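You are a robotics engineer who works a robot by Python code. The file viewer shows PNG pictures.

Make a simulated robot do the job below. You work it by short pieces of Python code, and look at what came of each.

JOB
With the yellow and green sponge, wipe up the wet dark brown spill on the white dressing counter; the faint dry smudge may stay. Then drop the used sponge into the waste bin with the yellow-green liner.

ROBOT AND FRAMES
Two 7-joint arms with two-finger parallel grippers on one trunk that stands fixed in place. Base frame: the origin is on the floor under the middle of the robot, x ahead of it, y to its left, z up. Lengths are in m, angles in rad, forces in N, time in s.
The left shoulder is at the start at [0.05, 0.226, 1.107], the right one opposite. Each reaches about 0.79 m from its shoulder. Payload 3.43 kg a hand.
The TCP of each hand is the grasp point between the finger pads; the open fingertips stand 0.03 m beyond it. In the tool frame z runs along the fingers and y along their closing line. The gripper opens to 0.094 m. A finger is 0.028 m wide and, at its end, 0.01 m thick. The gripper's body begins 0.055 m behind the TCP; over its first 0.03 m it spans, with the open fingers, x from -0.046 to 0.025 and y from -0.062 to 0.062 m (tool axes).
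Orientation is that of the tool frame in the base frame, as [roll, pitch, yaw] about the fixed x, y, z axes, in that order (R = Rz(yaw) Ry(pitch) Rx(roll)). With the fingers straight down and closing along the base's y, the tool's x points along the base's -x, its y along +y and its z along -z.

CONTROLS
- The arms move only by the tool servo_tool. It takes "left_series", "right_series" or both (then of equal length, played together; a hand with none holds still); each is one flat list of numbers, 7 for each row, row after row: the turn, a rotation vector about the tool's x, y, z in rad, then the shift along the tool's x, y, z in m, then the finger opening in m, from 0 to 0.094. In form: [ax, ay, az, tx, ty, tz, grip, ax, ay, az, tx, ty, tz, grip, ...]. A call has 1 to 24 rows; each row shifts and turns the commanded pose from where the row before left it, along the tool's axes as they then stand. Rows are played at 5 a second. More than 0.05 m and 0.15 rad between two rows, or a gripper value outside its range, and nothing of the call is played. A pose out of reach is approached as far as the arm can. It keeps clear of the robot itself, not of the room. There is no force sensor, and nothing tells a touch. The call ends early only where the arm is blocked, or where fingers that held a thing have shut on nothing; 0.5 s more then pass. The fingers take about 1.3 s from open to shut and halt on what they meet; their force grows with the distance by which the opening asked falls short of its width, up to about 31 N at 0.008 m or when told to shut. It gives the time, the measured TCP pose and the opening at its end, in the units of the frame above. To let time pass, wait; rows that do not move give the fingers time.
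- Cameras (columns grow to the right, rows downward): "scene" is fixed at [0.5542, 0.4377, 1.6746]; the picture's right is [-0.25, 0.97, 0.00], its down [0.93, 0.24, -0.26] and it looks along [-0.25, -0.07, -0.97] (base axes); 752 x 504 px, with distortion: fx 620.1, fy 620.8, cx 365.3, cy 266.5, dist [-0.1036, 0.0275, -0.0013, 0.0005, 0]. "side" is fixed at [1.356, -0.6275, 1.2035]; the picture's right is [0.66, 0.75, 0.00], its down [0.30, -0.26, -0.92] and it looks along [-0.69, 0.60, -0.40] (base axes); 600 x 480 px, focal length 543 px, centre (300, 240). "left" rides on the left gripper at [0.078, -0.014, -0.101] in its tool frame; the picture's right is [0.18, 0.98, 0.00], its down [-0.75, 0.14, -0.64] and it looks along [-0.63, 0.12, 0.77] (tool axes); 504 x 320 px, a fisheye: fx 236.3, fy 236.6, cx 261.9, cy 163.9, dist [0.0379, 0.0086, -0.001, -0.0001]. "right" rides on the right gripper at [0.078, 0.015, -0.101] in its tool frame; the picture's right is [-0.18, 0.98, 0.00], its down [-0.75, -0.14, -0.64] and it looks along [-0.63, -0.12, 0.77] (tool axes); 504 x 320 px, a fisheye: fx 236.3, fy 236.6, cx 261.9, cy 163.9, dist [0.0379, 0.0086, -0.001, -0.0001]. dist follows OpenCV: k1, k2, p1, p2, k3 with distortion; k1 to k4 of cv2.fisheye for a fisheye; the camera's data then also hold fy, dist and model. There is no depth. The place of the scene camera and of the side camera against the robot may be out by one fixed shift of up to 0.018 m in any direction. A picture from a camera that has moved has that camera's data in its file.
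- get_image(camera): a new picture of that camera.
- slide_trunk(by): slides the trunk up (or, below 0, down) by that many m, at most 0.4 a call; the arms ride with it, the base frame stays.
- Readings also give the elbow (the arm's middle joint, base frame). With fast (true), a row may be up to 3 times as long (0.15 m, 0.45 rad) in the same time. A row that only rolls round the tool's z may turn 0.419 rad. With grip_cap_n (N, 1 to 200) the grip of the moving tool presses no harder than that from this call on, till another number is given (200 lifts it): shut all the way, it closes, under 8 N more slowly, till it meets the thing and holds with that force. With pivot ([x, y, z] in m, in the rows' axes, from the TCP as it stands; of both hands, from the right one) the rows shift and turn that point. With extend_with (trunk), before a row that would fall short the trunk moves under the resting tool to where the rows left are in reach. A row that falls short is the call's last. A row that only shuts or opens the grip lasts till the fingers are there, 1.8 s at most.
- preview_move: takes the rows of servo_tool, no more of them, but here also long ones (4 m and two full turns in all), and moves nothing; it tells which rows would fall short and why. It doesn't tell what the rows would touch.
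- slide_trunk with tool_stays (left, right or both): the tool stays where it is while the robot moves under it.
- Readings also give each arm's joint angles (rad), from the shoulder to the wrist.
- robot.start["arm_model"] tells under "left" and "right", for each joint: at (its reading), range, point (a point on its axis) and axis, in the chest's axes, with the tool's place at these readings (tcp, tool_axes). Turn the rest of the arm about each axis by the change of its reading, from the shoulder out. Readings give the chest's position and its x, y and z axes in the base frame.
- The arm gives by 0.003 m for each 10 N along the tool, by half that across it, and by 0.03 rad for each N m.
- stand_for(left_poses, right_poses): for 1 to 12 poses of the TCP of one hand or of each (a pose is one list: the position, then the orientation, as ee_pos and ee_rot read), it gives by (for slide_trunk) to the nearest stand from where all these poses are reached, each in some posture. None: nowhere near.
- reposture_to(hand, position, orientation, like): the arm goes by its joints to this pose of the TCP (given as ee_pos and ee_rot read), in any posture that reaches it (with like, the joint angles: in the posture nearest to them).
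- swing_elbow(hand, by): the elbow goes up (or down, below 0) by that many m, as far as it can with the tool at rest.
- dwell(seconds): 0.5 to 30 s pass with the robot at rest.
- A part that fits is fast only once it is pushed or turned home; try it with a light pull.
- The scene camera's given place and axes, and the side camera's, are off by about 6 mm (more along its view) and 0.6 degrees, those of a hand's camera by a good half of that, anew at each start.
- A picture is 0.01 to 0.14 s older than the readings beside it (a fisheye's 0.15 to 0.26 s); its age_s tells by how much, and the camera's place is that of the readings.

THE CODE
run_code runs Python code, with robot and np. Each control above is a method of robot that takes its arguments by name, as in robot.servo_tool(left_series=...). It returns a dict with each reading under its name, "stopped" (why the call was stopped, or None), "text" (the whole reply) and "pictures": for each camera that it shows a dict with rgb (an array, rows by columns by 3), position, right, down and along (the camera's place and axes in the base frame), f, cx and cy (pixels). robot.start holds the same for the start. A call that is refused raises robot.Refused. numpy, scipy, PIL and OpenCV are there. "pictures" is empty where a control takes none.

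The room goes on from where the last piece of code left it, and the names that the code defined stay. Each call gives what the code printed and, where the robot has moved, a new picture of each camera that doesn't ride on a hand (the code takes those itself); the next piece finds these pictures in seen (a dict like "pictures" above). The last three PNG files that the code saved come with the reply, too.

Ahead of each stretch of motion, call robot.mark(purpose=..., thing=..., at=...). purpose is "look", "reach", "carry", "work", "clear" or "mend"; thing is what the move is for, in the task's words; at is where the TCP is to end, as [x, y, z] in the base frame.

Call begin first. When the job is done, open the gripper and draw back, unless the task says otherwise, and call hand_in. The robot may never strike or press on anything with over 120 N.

Request:
begin()

```text
The code runs in /workdir/runs/start0.
time: 0.0
left_ee_pos: [0.3372, 0.411, 1.0717]
left_ee_rot: [3.141, 0.001, 3.141]
left_gripper_width: 0.094
left_joint angles: [0.054, 1.915, 0.229, 1.922, 1.995, -1.705, 0.41]
left_elbow: [0.061, 0.5122, 1.2118]
right_ee_pos: [0.4078, 0.0113, 1.0565]
right_ee_rot: [3.142, 0.0, 3.14]
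right_gripper_width: 0.0943
right_joint angles: [1.669, 0.173, -1.232, 1.566, -1.47, 1.925, -1.716]
right_elbow: [0.3487, -0.2595, 1.145]
trunk travel left (down, up): [-0.134, 0.132]
chest position: [-0.0006, -0.0008, 1.1068]
chest axes: [[1.0, 0.0, 0.0], [0.0, 1.0, 0.0], [0.0, 0.0, 1.0]]
at 0 s; pictures: scene, side
```

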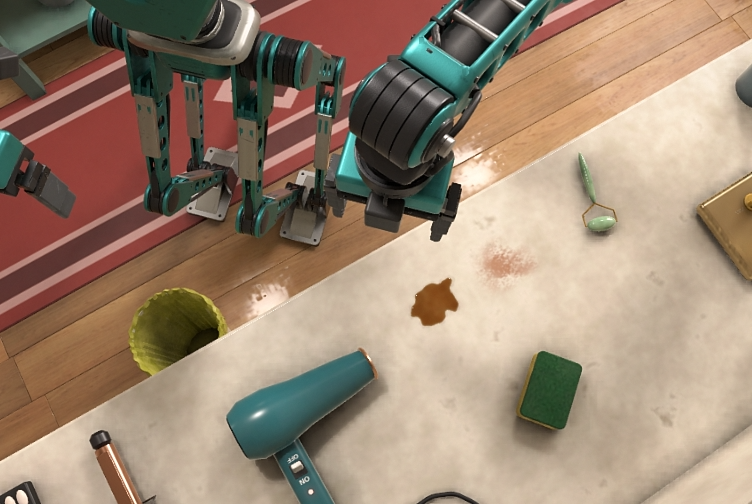

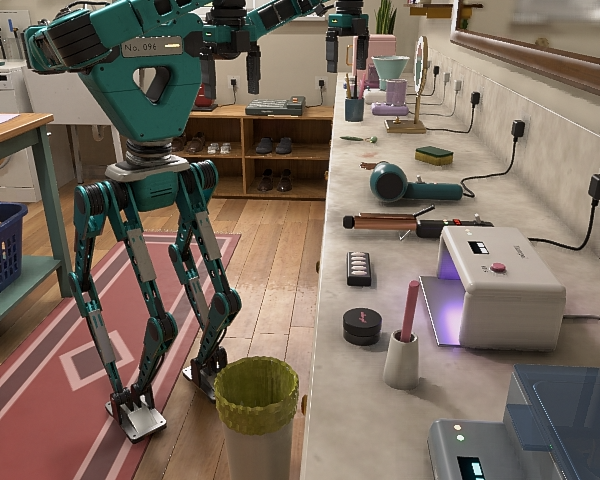

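```python
import cv2
from PIL import Image
print(robot.start.keys())
print(robot.start['arm_model'])
P={}
for c in ['scene','side','left','right']:
    r=robot.get_image(camera=c)
    P[c]=r['pictures'][c]
    print(c,{k:v for k,v in P[c].items() if k!='rgb'})
def save(im,name,s=2,box=None):
    im=np.asarray(im)
    if box: im=im[box[1]:box[3],box[0]:box[2]]
    Image.fromarray(cv2.resize(im,None,fx=s,fy=s,interpolation=cv2.INTER_CUBIC)).save(name)
save(P['scene']['rgb'],'scene.png');save(P['side']['rgb'],'side.png')
save(np.vstack([P['left']['rgb'],P['right']['rgb']]),'hands.png')
```

```text
dict_keys(['stopped', 'text', 'time', 'left_ee_pos', 'left_ee_rot', 'left_gripper_width', 'left_joint angles', 'left_elbow', 'right_ee_pos', 'right_ee_rot', 'right_gripper_width', 'right_joint angles', 'right_elbow', 'trunk travel left (down, up)', 'chest position', 'chest axes', 'pictures', 'arm_model'])
{'left': {'at': [0.05428, 1.91428, 0.22881, 1.92108, 1.99421, -1.70571, 0.4098], 'range': [[-1.15192, 2.96706], [-0.40143, 2.56563], [-2.56563, 2.56563], [0.03491, 2.51327], [-2.86234, 2.86234], [-2.00713, 2.00713], [-3.00197, 3.00197]], 'point': [[0.05, 0.1612, 0.0], [0.05, 0.2256, 0.0], [0.0483, 0.3114, 0.0307], [0.0637, 0.5101, 0.1075], [0.1554, 0.4902, 0.1283], [0.3371, 0.4112, 0.1552], [0.3371, 0.4112, 0.1002]], 'axis': [[0.0, -1.0, 0.0], [0.9985, 0.0, 0.0542], [0.0183, -0.9416, -0.3363], [0.2761, 0.328, -0.9034], [-0.9088, 0.3949, -0.1344], [-0.3985, -0.9172, 0.0], [0.0001, 0.0, 1.0]], 'slides': [False, False, False, False, False, False, False], 'tcp': [0.3371, 0.4112, -0.0348], 'tool_axes': [[-1.0, 0.0001, 0.0001], [0.0001, 1.0, 0.0], [-0.0001, 0.0, -1.0]]}, 'right': {'at': [1.66871, 0.17244, -1.23203, 1.56469, -1.47027, 1.92527, -1.71496], 'range': [[-1.15192, 2.96706],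 [-0.40143, 2.56563], [-2.56563, 2.56563], [0.03491, 2.51327], [-2.86234, 2.86234], [-2.00713, 2.00713], [-3.00197, 3.00197]], 'point': [[0.05, -0.1612, 0.0], [0.05, -0.2256, 0.0], [0.1394, -0.2413, 0.0088], [0.3504, -0.2592, 0.0362], [0.3827, -0.1754, 0.0707], [0.4096, 0.0101, 0.1401], [0.4096, 0.0101, 0.0851]], 'axis': [[0.0, -1.0, 0.0], [0.0978, 0.0, -0.9952], [0.9804, -0.1716, 0.0963], [-0.149, -0.3274, 0.9331], [0.1346, 0.9281, 0.3471], [-0.9896, 0.1435, -0.0001], [0.0001, 0.0, -1.0]], 'slides': [False, False, False, False, False, False, False], 'tcp': [0.4096, 0.0101, -0.0499], 'tool_axes': [[-1.0, -0.0001, -0.0001], [-0.0001, 1.0, 0.0], [0.0001, 0.0, -1.0]]}}
scene {'position': array([0.5542, 0.4377, 1.6746]), 'right': array([-0.2499,  0.9683,  0.    ]), 'down': array([ 0.9345,  0.2412, -0.2618]), 'along': array([-0.2535, -0.0654, -0.9651]), 'f': 620.1, 'cx': 365.3, 'cy': 266.5, 'fy': 620.8, 'dist': array([-0.1036,  0.0275, -0.0013,  0.0005,  0.    ]), 'model': 'radial', 'age_s': 0.084}
side {'position': array([ 1.356 , -0.6275,  1.2035]), 'right': array([0.6565, 0.7543, 0.    ]), 'down': array([ 0.2983, -0.2596, -0.9185]), 'along': array([-0.6929,  0.603 , -0.3954]), 'f': 543.1, 'cx': 300.0, 'cy': 240.0, 'age_s': 0.077}
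left {'position': array([0.2582, 0.3968, 1.1735]), 'right': array([-0.1824,  0.9832,  0.0015]), 'down': array([0.7532, 0.1386, 0.643 ]), 'along': array([ 0.632 ,  0.1184, -0.7659]), 'f': 236.3, 'cx': 261.9, 'cy': 163.9, 'fy': 236.6, 'dist': array([ 0.0379,  0.0086, -0.001 , -0.0001]), 'model': 'fisheye', 'age_s': 0.179}
right {'position': array([0.3319, 0.0245, 1.1568]), 'right': array([1.837e-01, 9.830e-01, 4.000e-04]), 'down': array([ 0.7532, -0.1411,  0.6425]), 'along': array([ 0.6316, -0.1177, -0.7663]), 'f': 236.3, 'cx': 261.9, 'cy': 163.9, 'fy': 236.6, 'dist': array([ 0.0379,  0.0086, -0.001 , -0.0001]), 'model': 'fisheye', 'age_s': 0.231}
at 0 s; pictures: scene.png, side.png, hands.png
```

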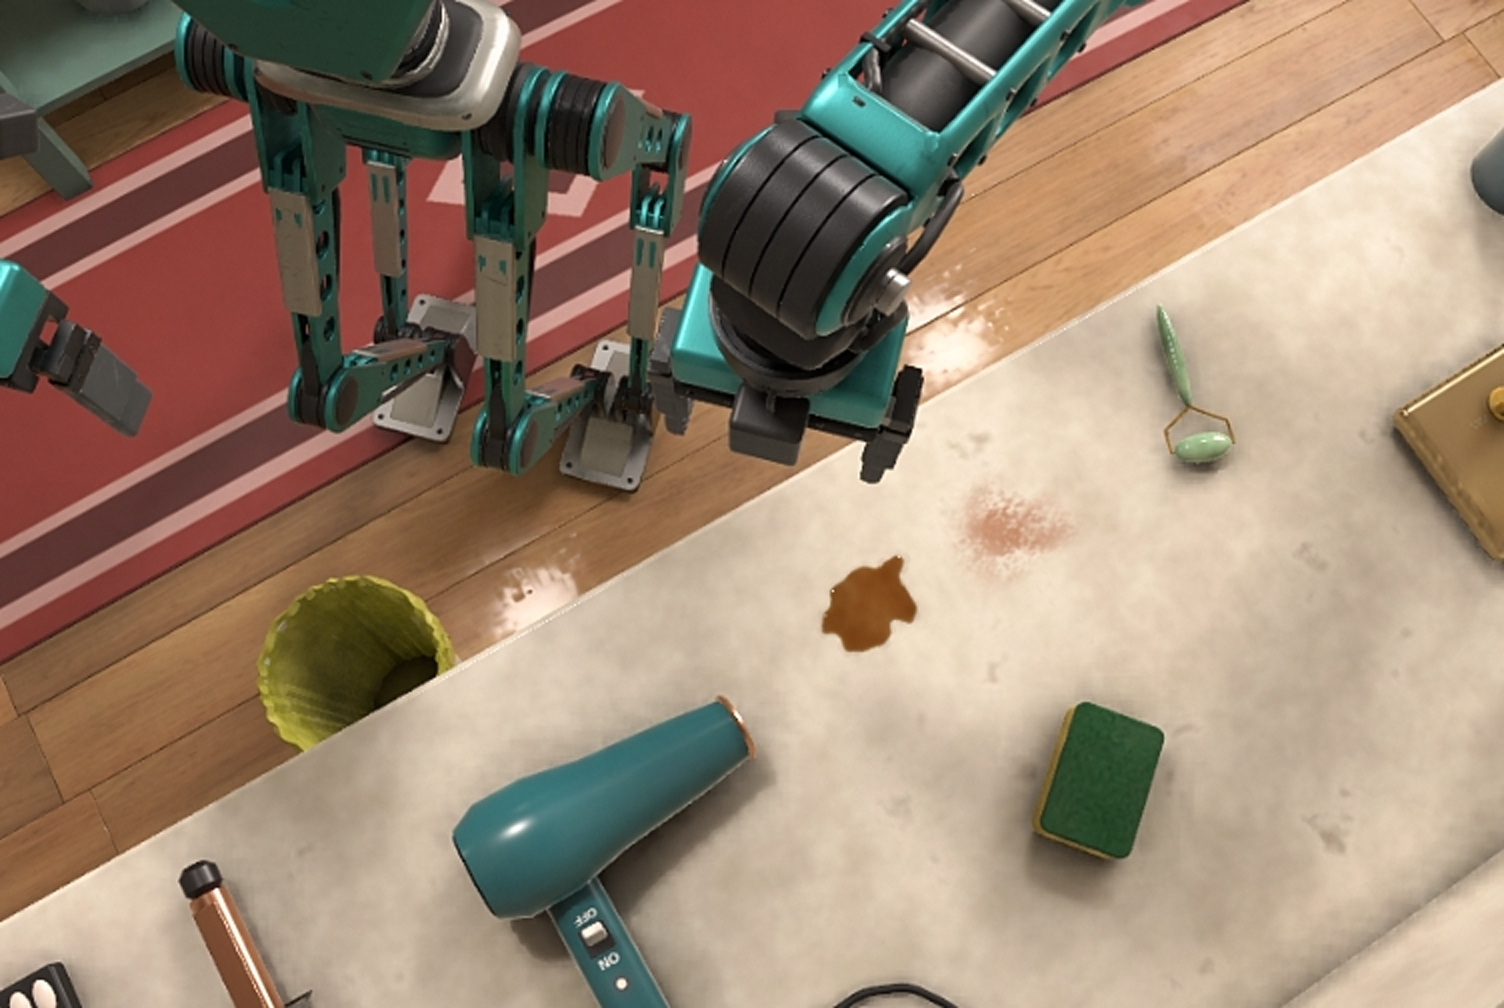

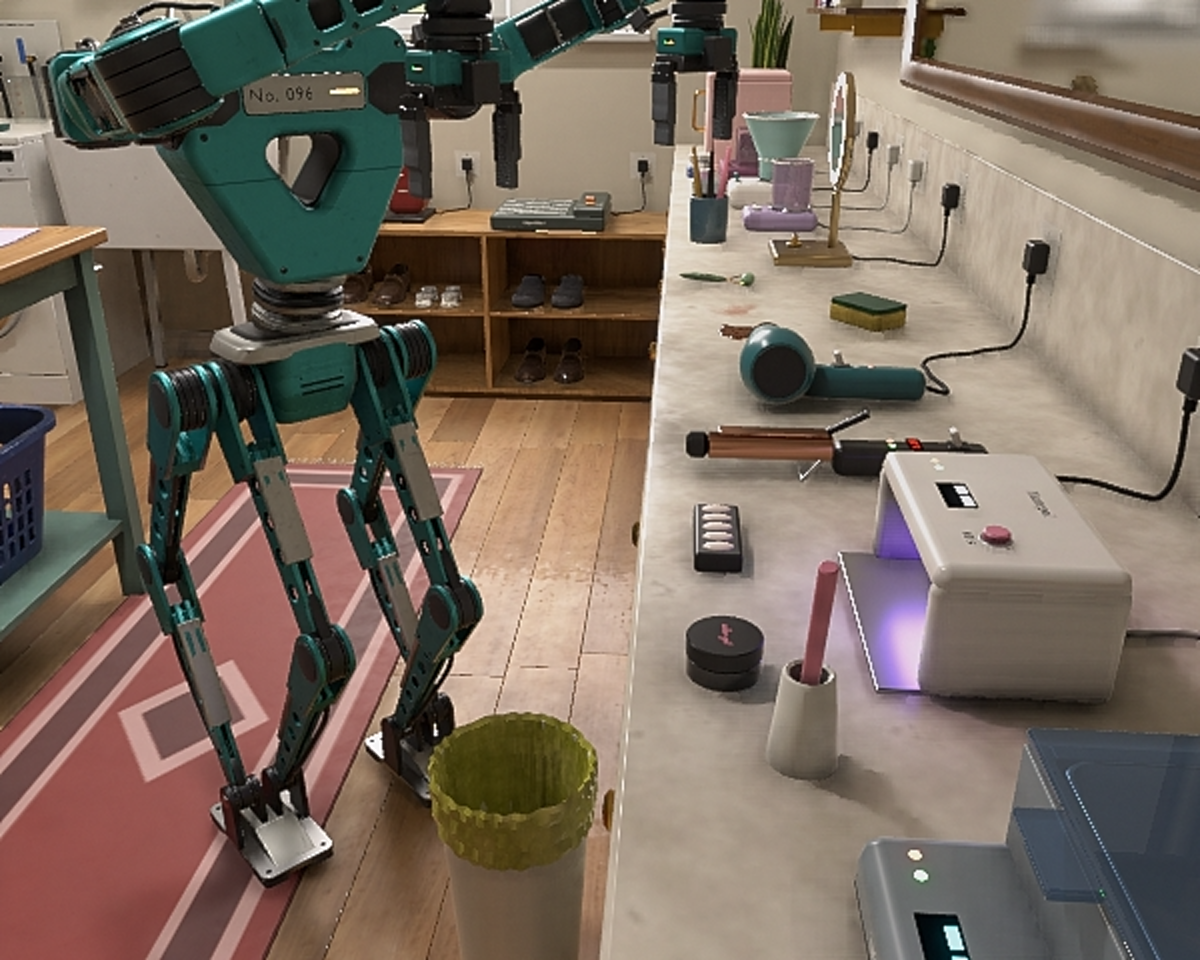

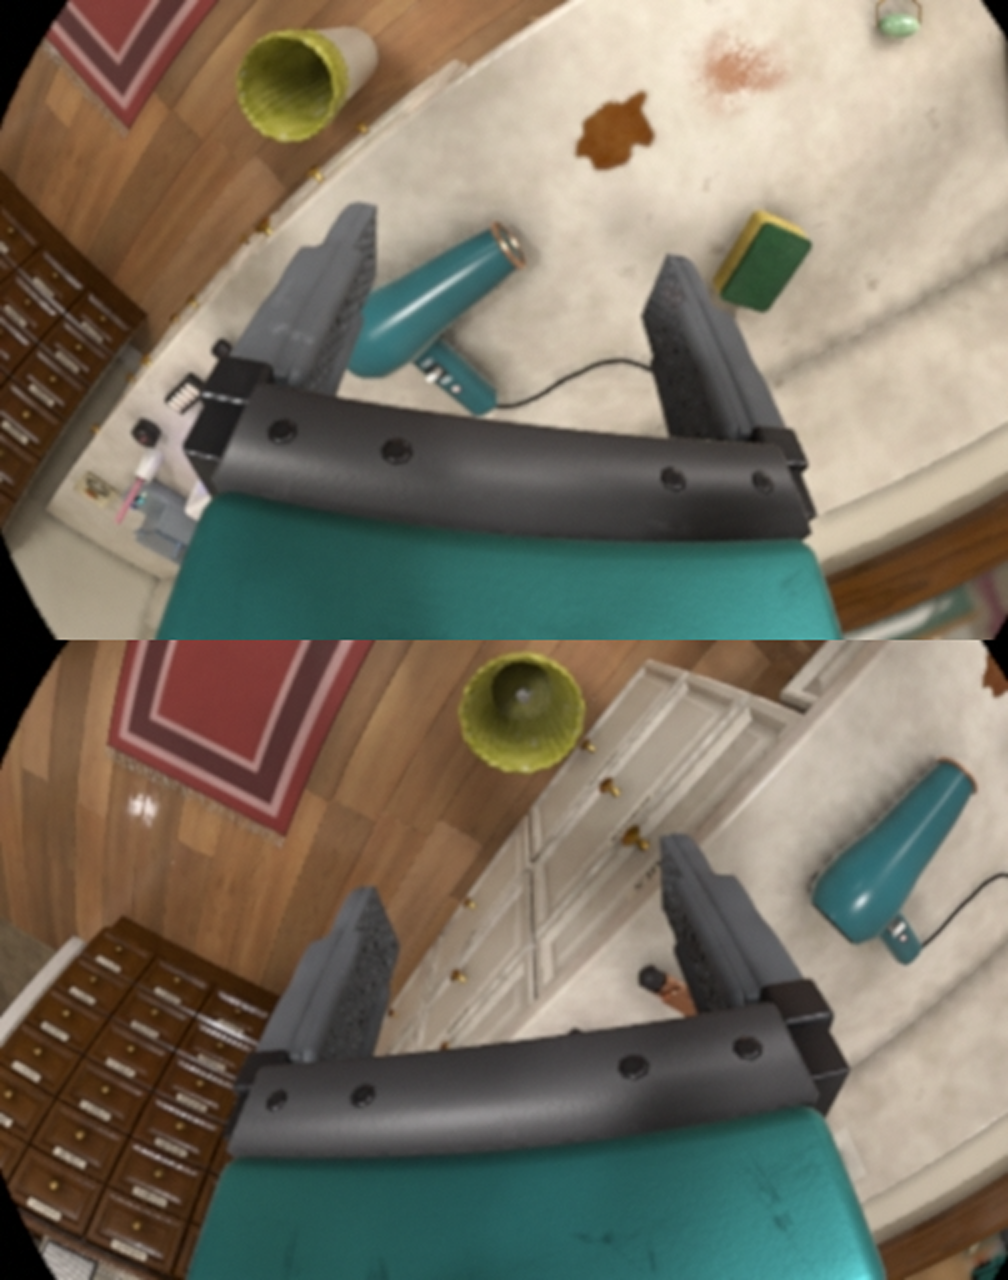

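```python
from scipy.spatial.transform import Rotation as Rot
def ray(p,uv):
    K=np.array([[p['f'],0,p['cx']],[0,p.get('fy',p['f']),p['cy']],[0,0,1.]])
    pt=np.array(uv,float).reshape(1,1,2)
    m=p.get('model')
    if m=='fisheye': n=cv2.fisheye.undistortPoints(pt,K,np.array(p['dist'],float))[0,0]
    elif m=='radial': n=cv2.undistortPoints(pt,K,np.array(p['dist'],float))[0,0]
    else: n=np.array([(uv[0]-p['cx'])/p['f'],(uv[1]-p['cy'])/p['f']])
    d=n[0]*np.array(p['right'])+n[1]*np.array(p['down'])+np.array(p['along'])
    return np.array(p['position']),d/np.linalg.norm(d)
def proj(p,X):
    X=np.atleast_2d(np.array(X,float))-np.array(p['position'])
    C=X@np.array([p['right'],p['down'],p['along']]).T
    K=np.array([[p['f'],0,p['cx']],[0,p.get('fy',p['f']),p['cy']],[0,0,1.]])
    m=p.get('model')
    if m=='fisheye': u=cv2.fisheye.projectPoints(C.reshape(-1,1,3),np.zeros(3),np.zeros(3),K,np.array(p['dist'],float))[0]
    else: u=cv2.projectPoints(C.reshape(-1,1,3),np.zeros(3),np.zeros(3),K,np.array(p.get('dist',np.zeros(5)),float))[0]
    return u.reshape(-1,2)
def onz(p,uv,z):
    o,d=ray(p,uv); return o+d*(z-o[2])/d[2]
def tri(*obs):
    A=np.zeros((3,3));b=np.zeros(3);rs=[]
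    for p,uv in obs:
        o,d=ray(p,uv);M=np.eye(3)-np.outer(d,d);A+=M;b+=M@o;rs.append((o,M))
    X=np.linalg.solve(A,b)
    return X.round(4),[round(float(np.linalg.norm(M@(X-o))),4) for o,M in rs]
def crop(p,box,s,step=10):
    im=cv2.resize(np.ascontiguousarray(p['rgb'][box[1]:box[3],box[0]:box[2]]),None,fx=s,fy=s,interpolation=cv2.INTER_CUBIC)
    for x in range(box[0],box[2]):
        if x%step==0:
            X=int((x-box[0]+.5)*s);cv2.line(im,(X,0),(X,8),(255,0,0),1);cv2.putText(im,str(x),(X-12,20),0,.38,(255,0,0),1)
    for y in range(box[1],box[3]):
        if y%step==0:
            Y=int((y-box[1]+.5)*s);cv2.line(im,(0,Y),(8,Y),(255,0,0),1);cv2.putText(im,str(y),(10,Y+4),0,.38,(255,0,0),1)
    return im
Image.fromarray(crop(P['scene'],(500,340,600,440),10)).save('a.png')
Image.fromarray(crop(P['side'],(330,125,470,185),10)).save('b.png')
Image.fromarray(crop(P['left'],(270,0,470,170),6)).save('c.png')
```

```text
at 0 s; pictures: a.png, b.png, c.png
```

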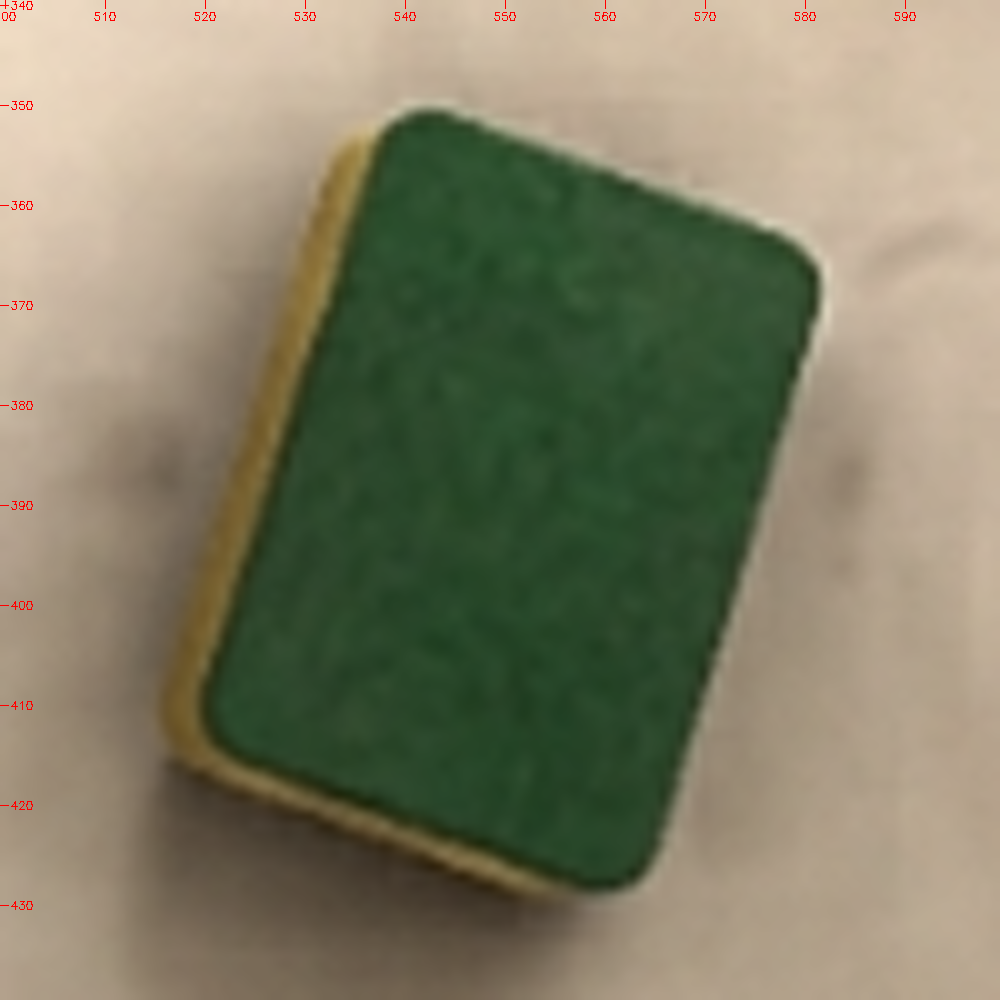

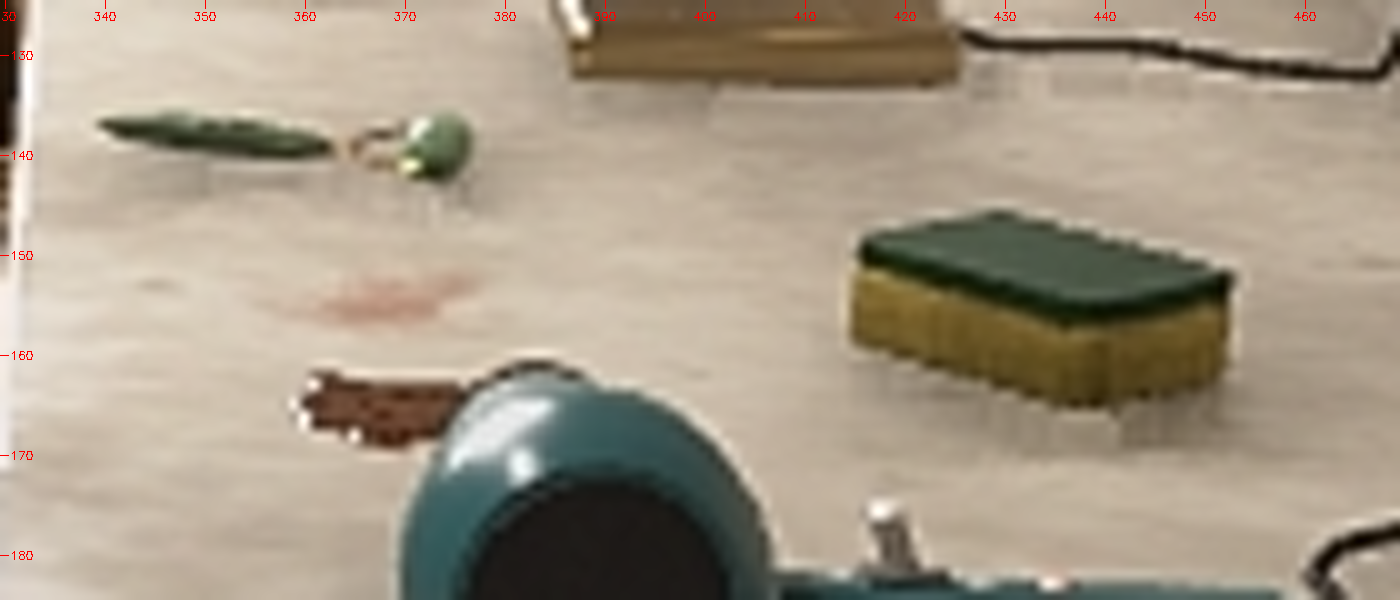

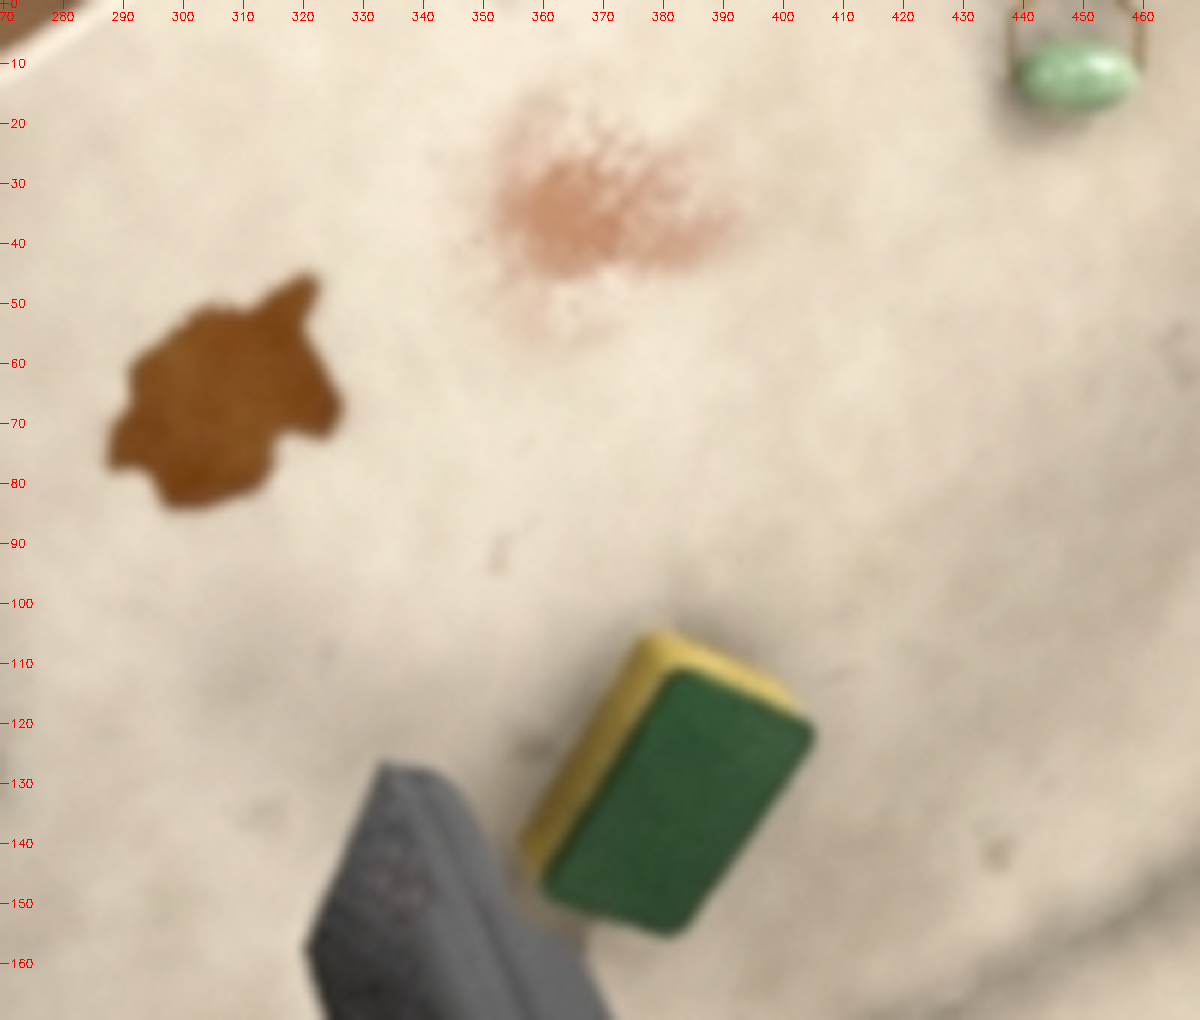

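```python
S,D,L,Rr=P['scene'],P['side'],P['left'],P['right']
def green_c(p,box):
    im=p['rgb'][box[1]:box[3],box[0]:box[2]].astype(int)
    m=(im[...,1]>im[...,0]+8)&(im[...,1]>im[...,2]+8)
    ys,xs=np.nonzero(m);return xs.mean()+box[0],ys.mean()+box[1]
def brown(p,box):
    im=p['rgb'][box[1]:box[3],box[0]:box[2]].astype(int)
    m=(im[...,2]<105)&(im[...,0]>im[...,2]+50)
    ys,xs=np.nonzero(m);return np.c_[xs+box[0],ys+box[1]]
gs=green_c(S,(500,340,600,440));gl=green_c(L,(355,100,410,160))
print(gs,gl)
print('sponge top',tri((S,gs),(L,gl)),tri((S,gs),(D,(434,150.3))),tri((L,gl),(D,(434,150.3))))
bs=brown(S,(400,265,470,335));bl=brown(L,(280,40,335,90))
print('spill',tri((S,bs.mean(0)),(L,bl.mean(0))),tri((S,bs.mean(0)),(D,(369,165.3))),tri((L,bl.mean(0)),(D,(369,165.3))))
print('roller',tri((S,(601,223)),(L,(449,12.5))),tri((S,(601,223)),(D,(373.2,139))),tri((L,(449,12.5)),(D,(373.2,139))))
for a,b in [((538.5,348.5),(382,109.5)),((583.5,364.5),(406.5,120.5)),((563.5,431.5),(382,157)),((517.5,414),(358.5,149))]:
    print(tri((S,a),(L,b)))
Image.fromarray(crop(S,(110,260,480,480),4,20)).save('a.png')
Image.fromarray(crop(D,(190,335,330,480),7)).save('b.png')
Image.fromarray(np.hstack([crop(L,(100,0,200,90),7),crop(Rr,(215,0,315,90),7)])).save('c.png')
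```

```text
(np.float64(551.0793902826294), np.float64(389.5065100031756)) (np.float64(382.66104868913857), np.float64(133.59831460674158))
sponge top (array([0.4359, 0.6701, 0.8147]), [0.002, 0.002]) (array([0.4407, 0.6739, 0.8209]), [0.0064, 0.0064]) (array([0.4418, 0.6744, 0.8163]), [0.0071, 0.0071])
spill (array([0.352 , 0.4879, 0.8008]), [0.0005, 0.0005]) (array([0.3557, 0.492 , 0.7928]), [0.0067, 0.0067]) (array([0.3575, 0.4941, 0.7902]), [0.0041, 0.0041])
roller (array([0.1789, 0.7012, 0.8085]), [0.0054, 0.0054]) (array([0.1768, 0.7087, 0.8047]), [0.0062, 0.0062]) (array([0.1847, 0.7042, 0.8041]), [0.0035, 0.0035])
(array([0.3858, 0.6404, 0.8207]), [0.0027, 0.0027])
(array([0.3932, 0.7058, 0.8191]), [0.0039, 0.0039])
(array([0.4879, 0.6966, 0.8169]), [0.0022, 0.0022])
(array([0.4791, 0.6313, 0.8187]), [0.0006, 0.0006])
at 0 s; pictures: a.png, b.png, c.png
```

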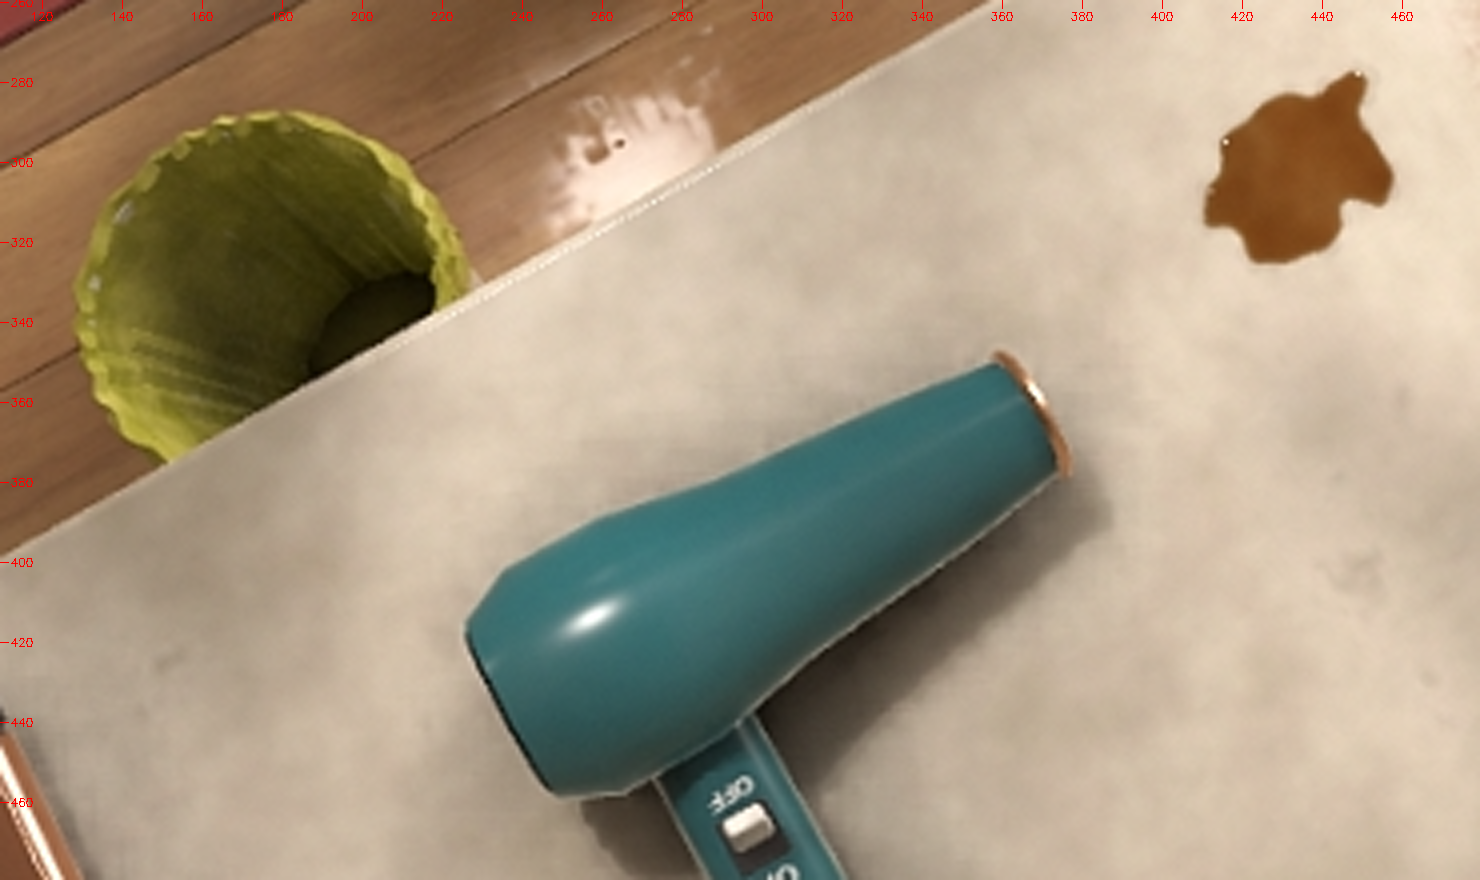

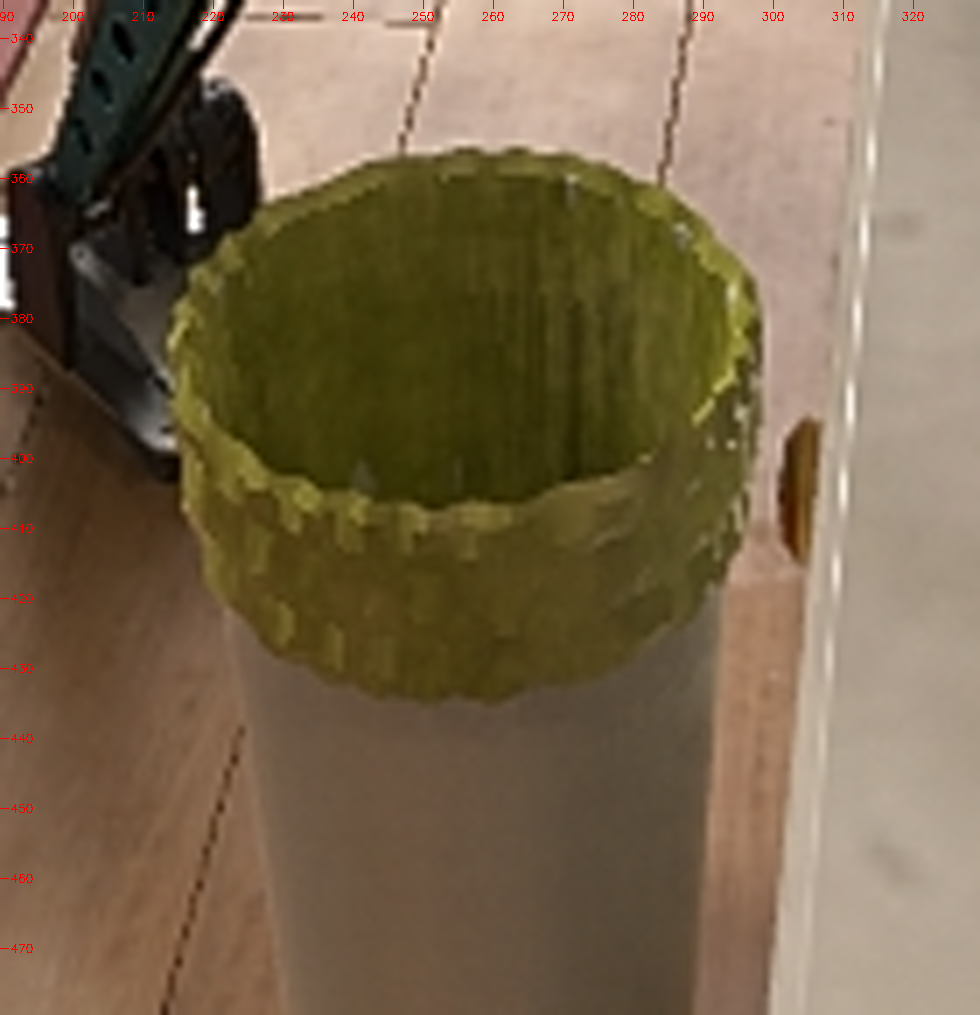

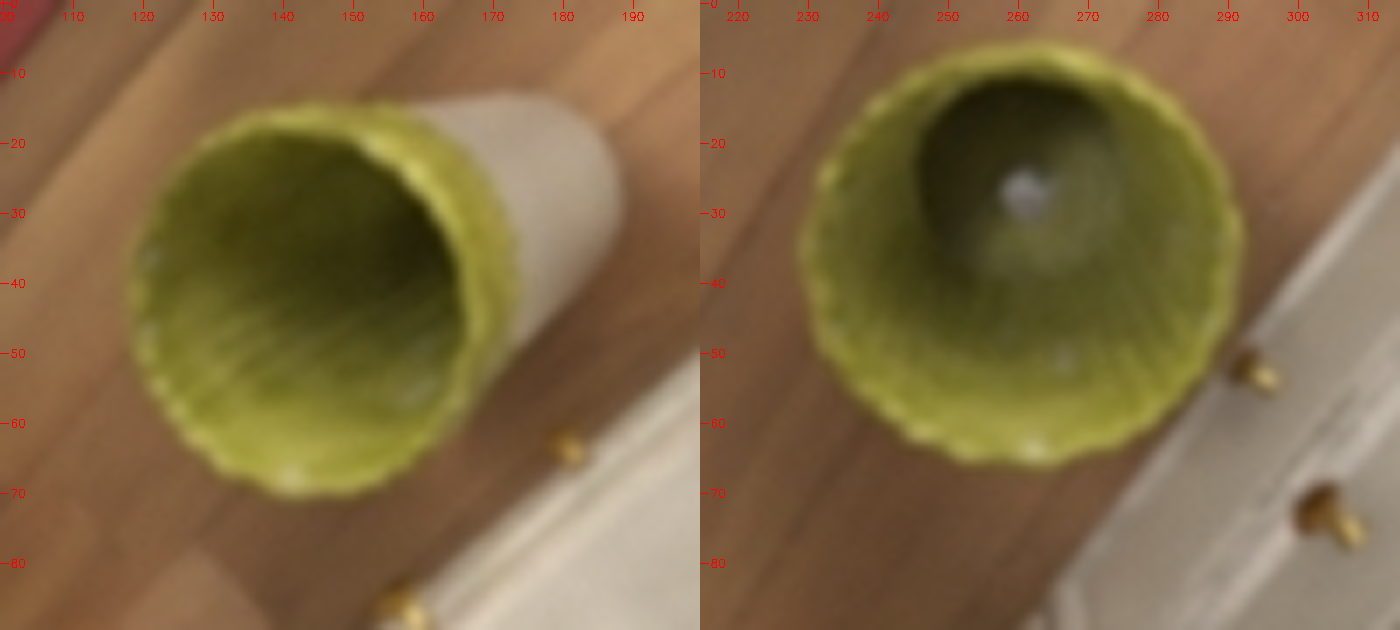

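```python
ob={'S':(S,(178.5,333)),'D':(D,(256,382.5)),'L':(L,(143.3,42.8)),'R':(Rr,(260.7,35.8))}
print('bin',tri(*ob.values()),tri(ob['L'],ob['R']),tri(ob['D'],ob['R']))
B=tri(*ob.values())[0]
print([onz(Rr,u,B[2]).round(3) for u in [(229,36),(292,36),(261,6),(261,66)]])
zc=0.792
print('edge',[onz(S,u,zc).round(3) for u in [(110,398),(230,331),(356,260),(600,125)]])
print('dryer',[onz(S,u,zc+0.035).round(3) for u in [(358,347),(377,378),(226,418),(248,458),(260,389)]])
sp=np.array([onz(S,u,zc) for u in bs]);print(sp.min(0),sp.max(0),sp.mean(0))
sp2=np.array([onz(L,u,zc) for u in bl]);print(sp2.min(0),sp2.max(0),sp2.mean(0))
print('smudge',onz(S,(507,263),zc),onz(S,(480,265),zc),onz(S,(492,288),zc))
print('back',[onz(S,u,zc).round(3) for u in [(640,504),(752,425)]])
for pos,yaw in [([0.436,0.67,0.83],np.pi-0.1),([0.352,0.49,0.82],np.pi-0.1),([B[0],B[1],0.6],np.pi-0.1),([B[0],B[1],0.55],np.pi-0.1),([B[0],B[1],0.5],np.pi-0.7),([B[0],B[1],0.45],np.pi-0.7)]:
    print(pos,robot.stand_for(left_poses=[list(map(float,pos))+[np.pi,0,yaw]])['text'])
```

```text
bin (array([0.4596, 0.0009, 0.3536]), [0.0096, 0.0062, 0.0066, 0.0041]) (array([ 0.4655, -0.0038,  0.329 ]), [0.0009, 0.0009]) (array([0.463 , 0.0006, 0.3545]), [0.0044, 0.0044])
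[array([ 0.44 , -0.104,  0.354]), array([0.478, 0.097, 0.354]), array([0.365, 0.016, 0.354]), array([ 0.564, -0.022,  0.354])]
edge [array([0.601, 0.074, 0.792]), array([0.465, 0.213, 0.792]), array([0.316, 0.362, 0.792]), array([0.001, 0.684, 0.792])]
dryer [array([0.445, 0.399, 0.827]), array([0.479, 0.435, 0.827]), array([0.582, 0.252, 0.827]), array([0.625, 0.295, 0.827]), array([0.534, 0.285, 0.827])]
[0.30895451 0.45796721 0.792     ] [0.38572559 0.52212605 0.792     ] [0.3501226  0.48791962 0.792     ]
[0.31560004 0.46208356 0.792     ] [0.38811536 0.52313929 0.792     ] [0.35420416 0.49053664 0.792     ]
smudge [0.2646585  0.58024867 0.792     ] [0.27774757 0.54176316 0.792     ] [0.3075823  0.56606089 0.792     ]
back [array([0.556, 0.83 , 0.792]), array([0.413, 0.976, 0.792])]
[0.436, 0.67, 0.83] by: None
[0.352, 0.49, 0.82] by: 0.0
[np.float64(0.4596), np.float64(0.0009), 0.6] by: -0.1
[np.float64(0.4596), np.float64(0.0009), 0.55] by: -0.1
[np.float64(0.4596), np.float64(0.0009), 0.5] by: -0.1
[np.float64(0.4596), np.float64(0.0009), 0.45] by: None
at 0 s; pictures: scene, side
```

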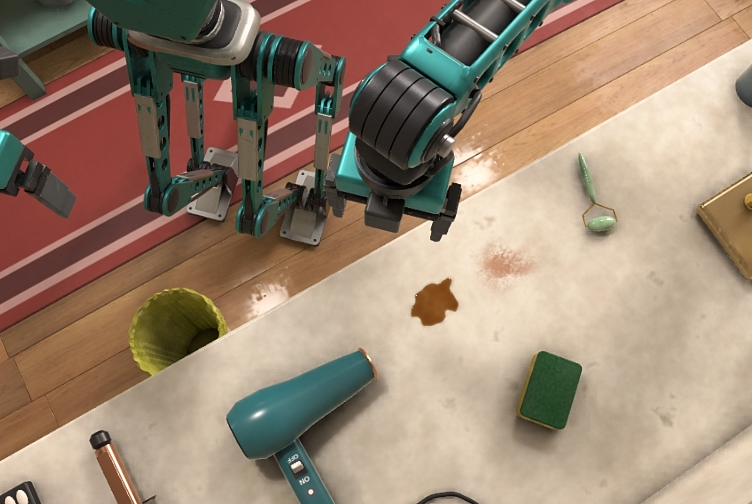

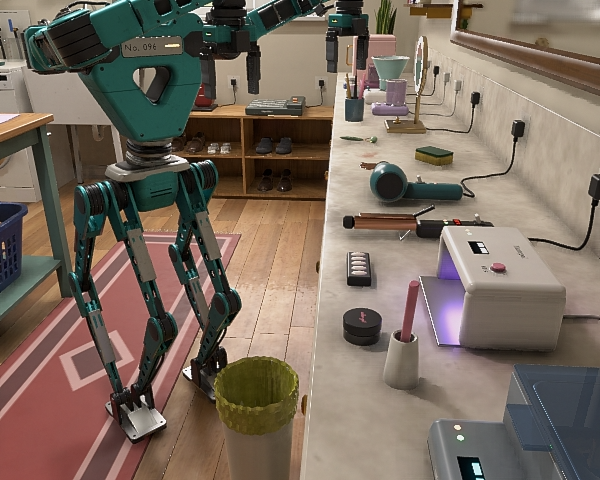

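```python
R0=np.diag([-1.,1,-1])
def ori(yaw,tilt):  # yaw: heading of the sponge's long axis, tilt: fingers lean outward along it
    return Rot.from_euler('z',yaw).as_matrix()@Rot.from_euler('y',-tilt).as_matrix()@R0
def rpy(R): return Rot.from_matrix(R).as_euler('xyz').tolist()
def pose_of(r,h='left'): return np.array(r[h+'_ee_pos']),Rot.from_euler('xyz',r[h+'_ee_rot']).as_matrix()
def rows_of(p,R,poses,grips):
    out=[]
    if np.isscalar(grips): grips=[grips]*len(poses)
    for (q,Q),g in zip(poses,grips):
        out+=list(Rot.from_matrix(R.T@Q).as_rotvec())+list(R.T@(q-p))+[g];p,R=q,Q
    return [float(x) for x in out]
cs=np.array([onz(S,a,0.821) for a in [(538.5,348.5),(583.5,364.5),(563.5,431.5),(517.5,414)]])
ax=(cs[2]+cs[3]-cs[0]-cs[1])/2;ay=(cs[1]+cs[2]-cs[0]-cs[3])/2
print(cs.mean(0),np.linalg.norm(ax),np.linalg.norm(ay),np.arctan2(ax[1],ax[0]),np.arctan2(ay[1],ay[0])-np.pi/2)
p0,Q0=pose_of(robot.start)
for t in [8,12,16,20]:
    Q=ori(-0.1,np.radians(t));g=np.array([0.434,0.671,0.832]);pre=g-Q[:,2]*0.075
    print(t,Q[:,2].round(2),robot.stand_for(left_poses=[g.tolist()+rpy(Q),pre.tolist()+rpy(Q)])['text'])
    r=robot.preview_move(left_series=rows_of(p0,Q0,[(pre,Q),(g,Q),(g+[-.02,-.02,.04],Q),(np.array([.35,.56,.83]),Q),(np.array([.345,.42,.83]),Q)],0.094))
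    print(r['text'])
```

```text
[0.4352171  0.66985102 0.821     ] 0.09608999778859405 0.0662667920921071 -0.11551339560558002 -0.11037435631368053
8 [ 0.14 -0.01 -0.99] by: None
left hand would fall short: row 2 (row 2: joint 1, 5 at its end (1 is at the shoulder); short by 0.025 m and 0.0 rad; another posture of the arm reaches the last pose; with extend_with the robot looks for a place from which the rows are in reach)
12 [ 0.21 -0.02 -0.98] by: -0.1
left hand would fall short: row 2 (row 2: joint 1, 5 at its end (1 is at the shoulder); short by 0.01 m and 0.0 rad; another posture of the arm reaches the last pose; with extend_with the robot looks for a place from which the rows are in reach)
16 [ 0.27 -0.03 -0.96] by: 0.0
every row is in reach
20 [ 0.34 -0.03 -0.94] by: 0.0
every row is in reach
at 0 s; pictures: scene, side
```

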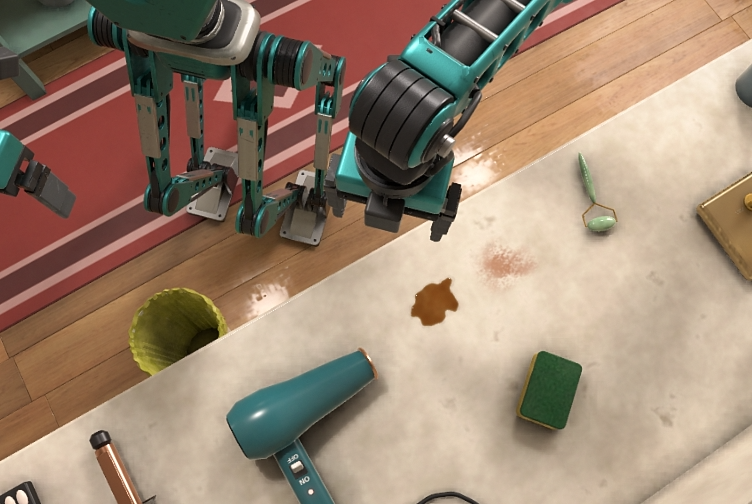

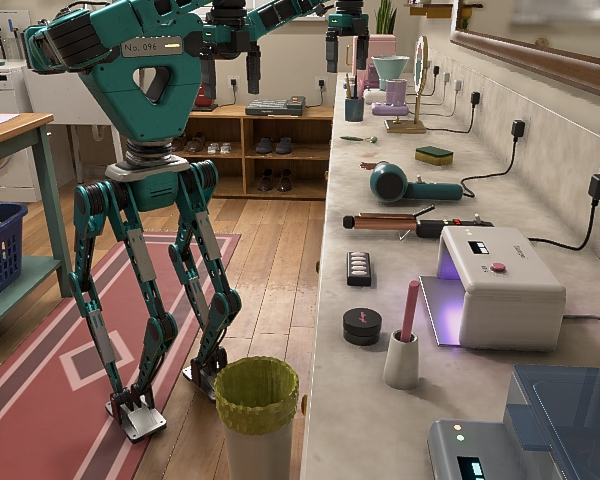

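```python
yaw=-0.112;tilt=np.radians(18)
Q=ori(yaw,tilt);g=np.array([0.430,0.671,0.834]);pre=g-Q[:,2]*0.075
base=[(pre,Q),(g,Q),(g+[-.02,-.02,.04],Q),(np.array([.35,.56,.83]),Q),(np.array([.345,.42,.83]),Q),(np.array([.33,.36,.90]),Q)]
for yb,tb,zb in [(-0.112,18,0.62),(-0.5,25,0.58),(-0.6,30,0.55),(-0.6,35,0.52),(-0.6,35,0.50),(-0.75,35,0.52)]:
    Qb=ori(yb,np.radians(tb));Qm=ori((yb+yaw)/2,tilt)
    r=robot.preview_move(left_series=rows_of(p0,Q0,base+[(np.array([.33,.21,.86]),Qm),(np.array([.38,.11,.70]),Qb),(np.array([.45,.005,zb]),Qb)],0.094))
    print(yb,tb,zb,r['text'])
```

```text
-0.112 18 0.62 every row is in reach
-0.5 25 0.58 every row is in reach
-0.6 30 0.55 every row is in reach
-0.6 35 0.52 every row is in reach
-0.6 35 0.5 every row is in reach
-0.75 35 0.52 every row is in reach
at 0 s; pictures: scene, side
```

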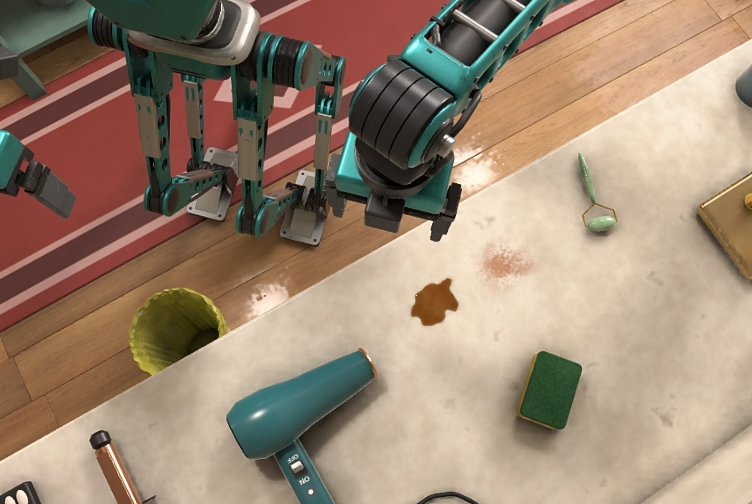

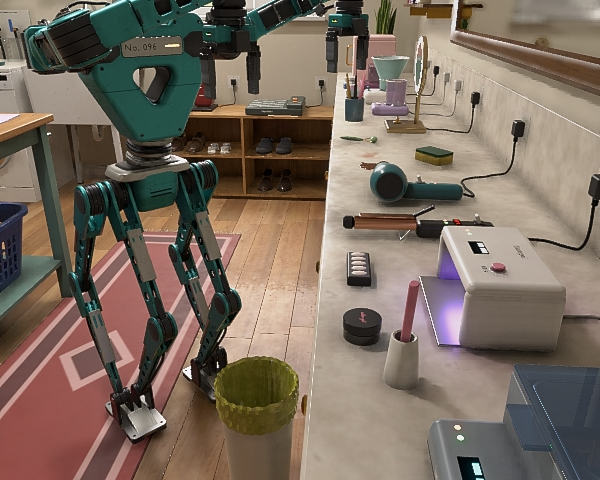

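```python
from scipy.spatial.transform import Slerp
from scipy.special import comb
def bez(pts,n=400):
    pts=np.array(pts,float);k=len(pts)-1;t=np.linspace(0,1,n)[:,None]
    return sum(comb(k,i)*t**i*(1-t)**(k-i)*pts[i] for i in range(k+1))
def timed(curve,Ra,Rb,vmax=0.04,ramp=2.5):
    s=np.r_[0,np.cumsum(np.linalg.norm(np.diff(curve,axis=0),axis=1))]
    ang=Rot.from_matrix(Ra.T@Rb).magnitude()
    for n in range(2,200):
        i=np.arange(n)+.5;w=np.minimum(1,np.minimum(i,n-i)/ramp+.1);w/=w.sum()
        if w.max()*s[-1]<=vmax and w.max()*ang<=0.12:break
    u=np.clip(np.cumsum(w),0,1);sl=Slerp([0,1],Rot.from_matrix([Ra,Rb]))
    return [(np.array([np.interp(a*s[-1],s,curve[:,k]) for k in range(3)]),sl(a).as_matrix()) for a in u]
cmd=(p0,Q0)
def play(poses,grips,**kw):
    global cmd,last
    last=robot.servo_tool(left_series=rows_of(*cmd,poses,grips),**kw)
    cmd=poses[-1]
    p,R=pose_of(last)
    print(last['text']);print('stopped',last['stopped'],'err',(p-cmd[0]).round(4),Rot.from_matrix(R@cmd[1].T).as_rotvec().round(4))
    return last
pre=g-Q[:,2]*0.065
poses=timed(bez([p0,pre-Q[:,2]*0.09,pre]),Q0,Q,0.042)
print(len(poses),robot.preview_move(left_series=rows_of(*cmd,poses,0.094))['text'])
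robot.mark(purpose='reach',thing='yellow and green sponge',at=g.tolist())
play(poses,0.094)
P1={c:robot.get_image(camera=c)['pictures'][c] for c in ['left','scene','side']}
Image.fromarray(crop(P1['left'],(0,0,504,320),3,20)).save('a.png')
```

```text
11 every row is in reach
time: 2.7
left_ee_pos: [0.4107, 0.671, 0.8954]
left_ee_rot: [-3.137, 0.311, 3.033]
left_gripper_width: 0.094
left_joint angles: [0.541, 1.337, -0.288, 0.986, 1.44, -1.424, -0.62]
left_elbow: [0.1051, 0.5198, 1.0478]
right_ee_pos: [0.4078, 0.0113, 1.0566]
right_ee_rot: [3.142, 0.0, 3.14]
right_gripper_width: 0.0943
right_joint angles: [1.669, 0.173, -1.232, 1.564, -1.47, 1.925, -1.716]
right_elbow: [0.3487, -0.2595, 1.145]
left joints allow a turn about the tool's z of: [2.269, -3.665]
trunk travel left (down, up): [-0.134, 0.132]
chest position: [-0.0006, -0.0008, 1.1067]
chest axes: [[1.0, 0.0, 0.0001], [0.0, 1.0, 0.0], [-0.0001, 0.0, 1.0]]
stopped None err [ 0.0007 -0.0022 -0.0004] [-0.004   0.0036  0.002 ]
at 3 s; pictures: scene, side, a.png
```

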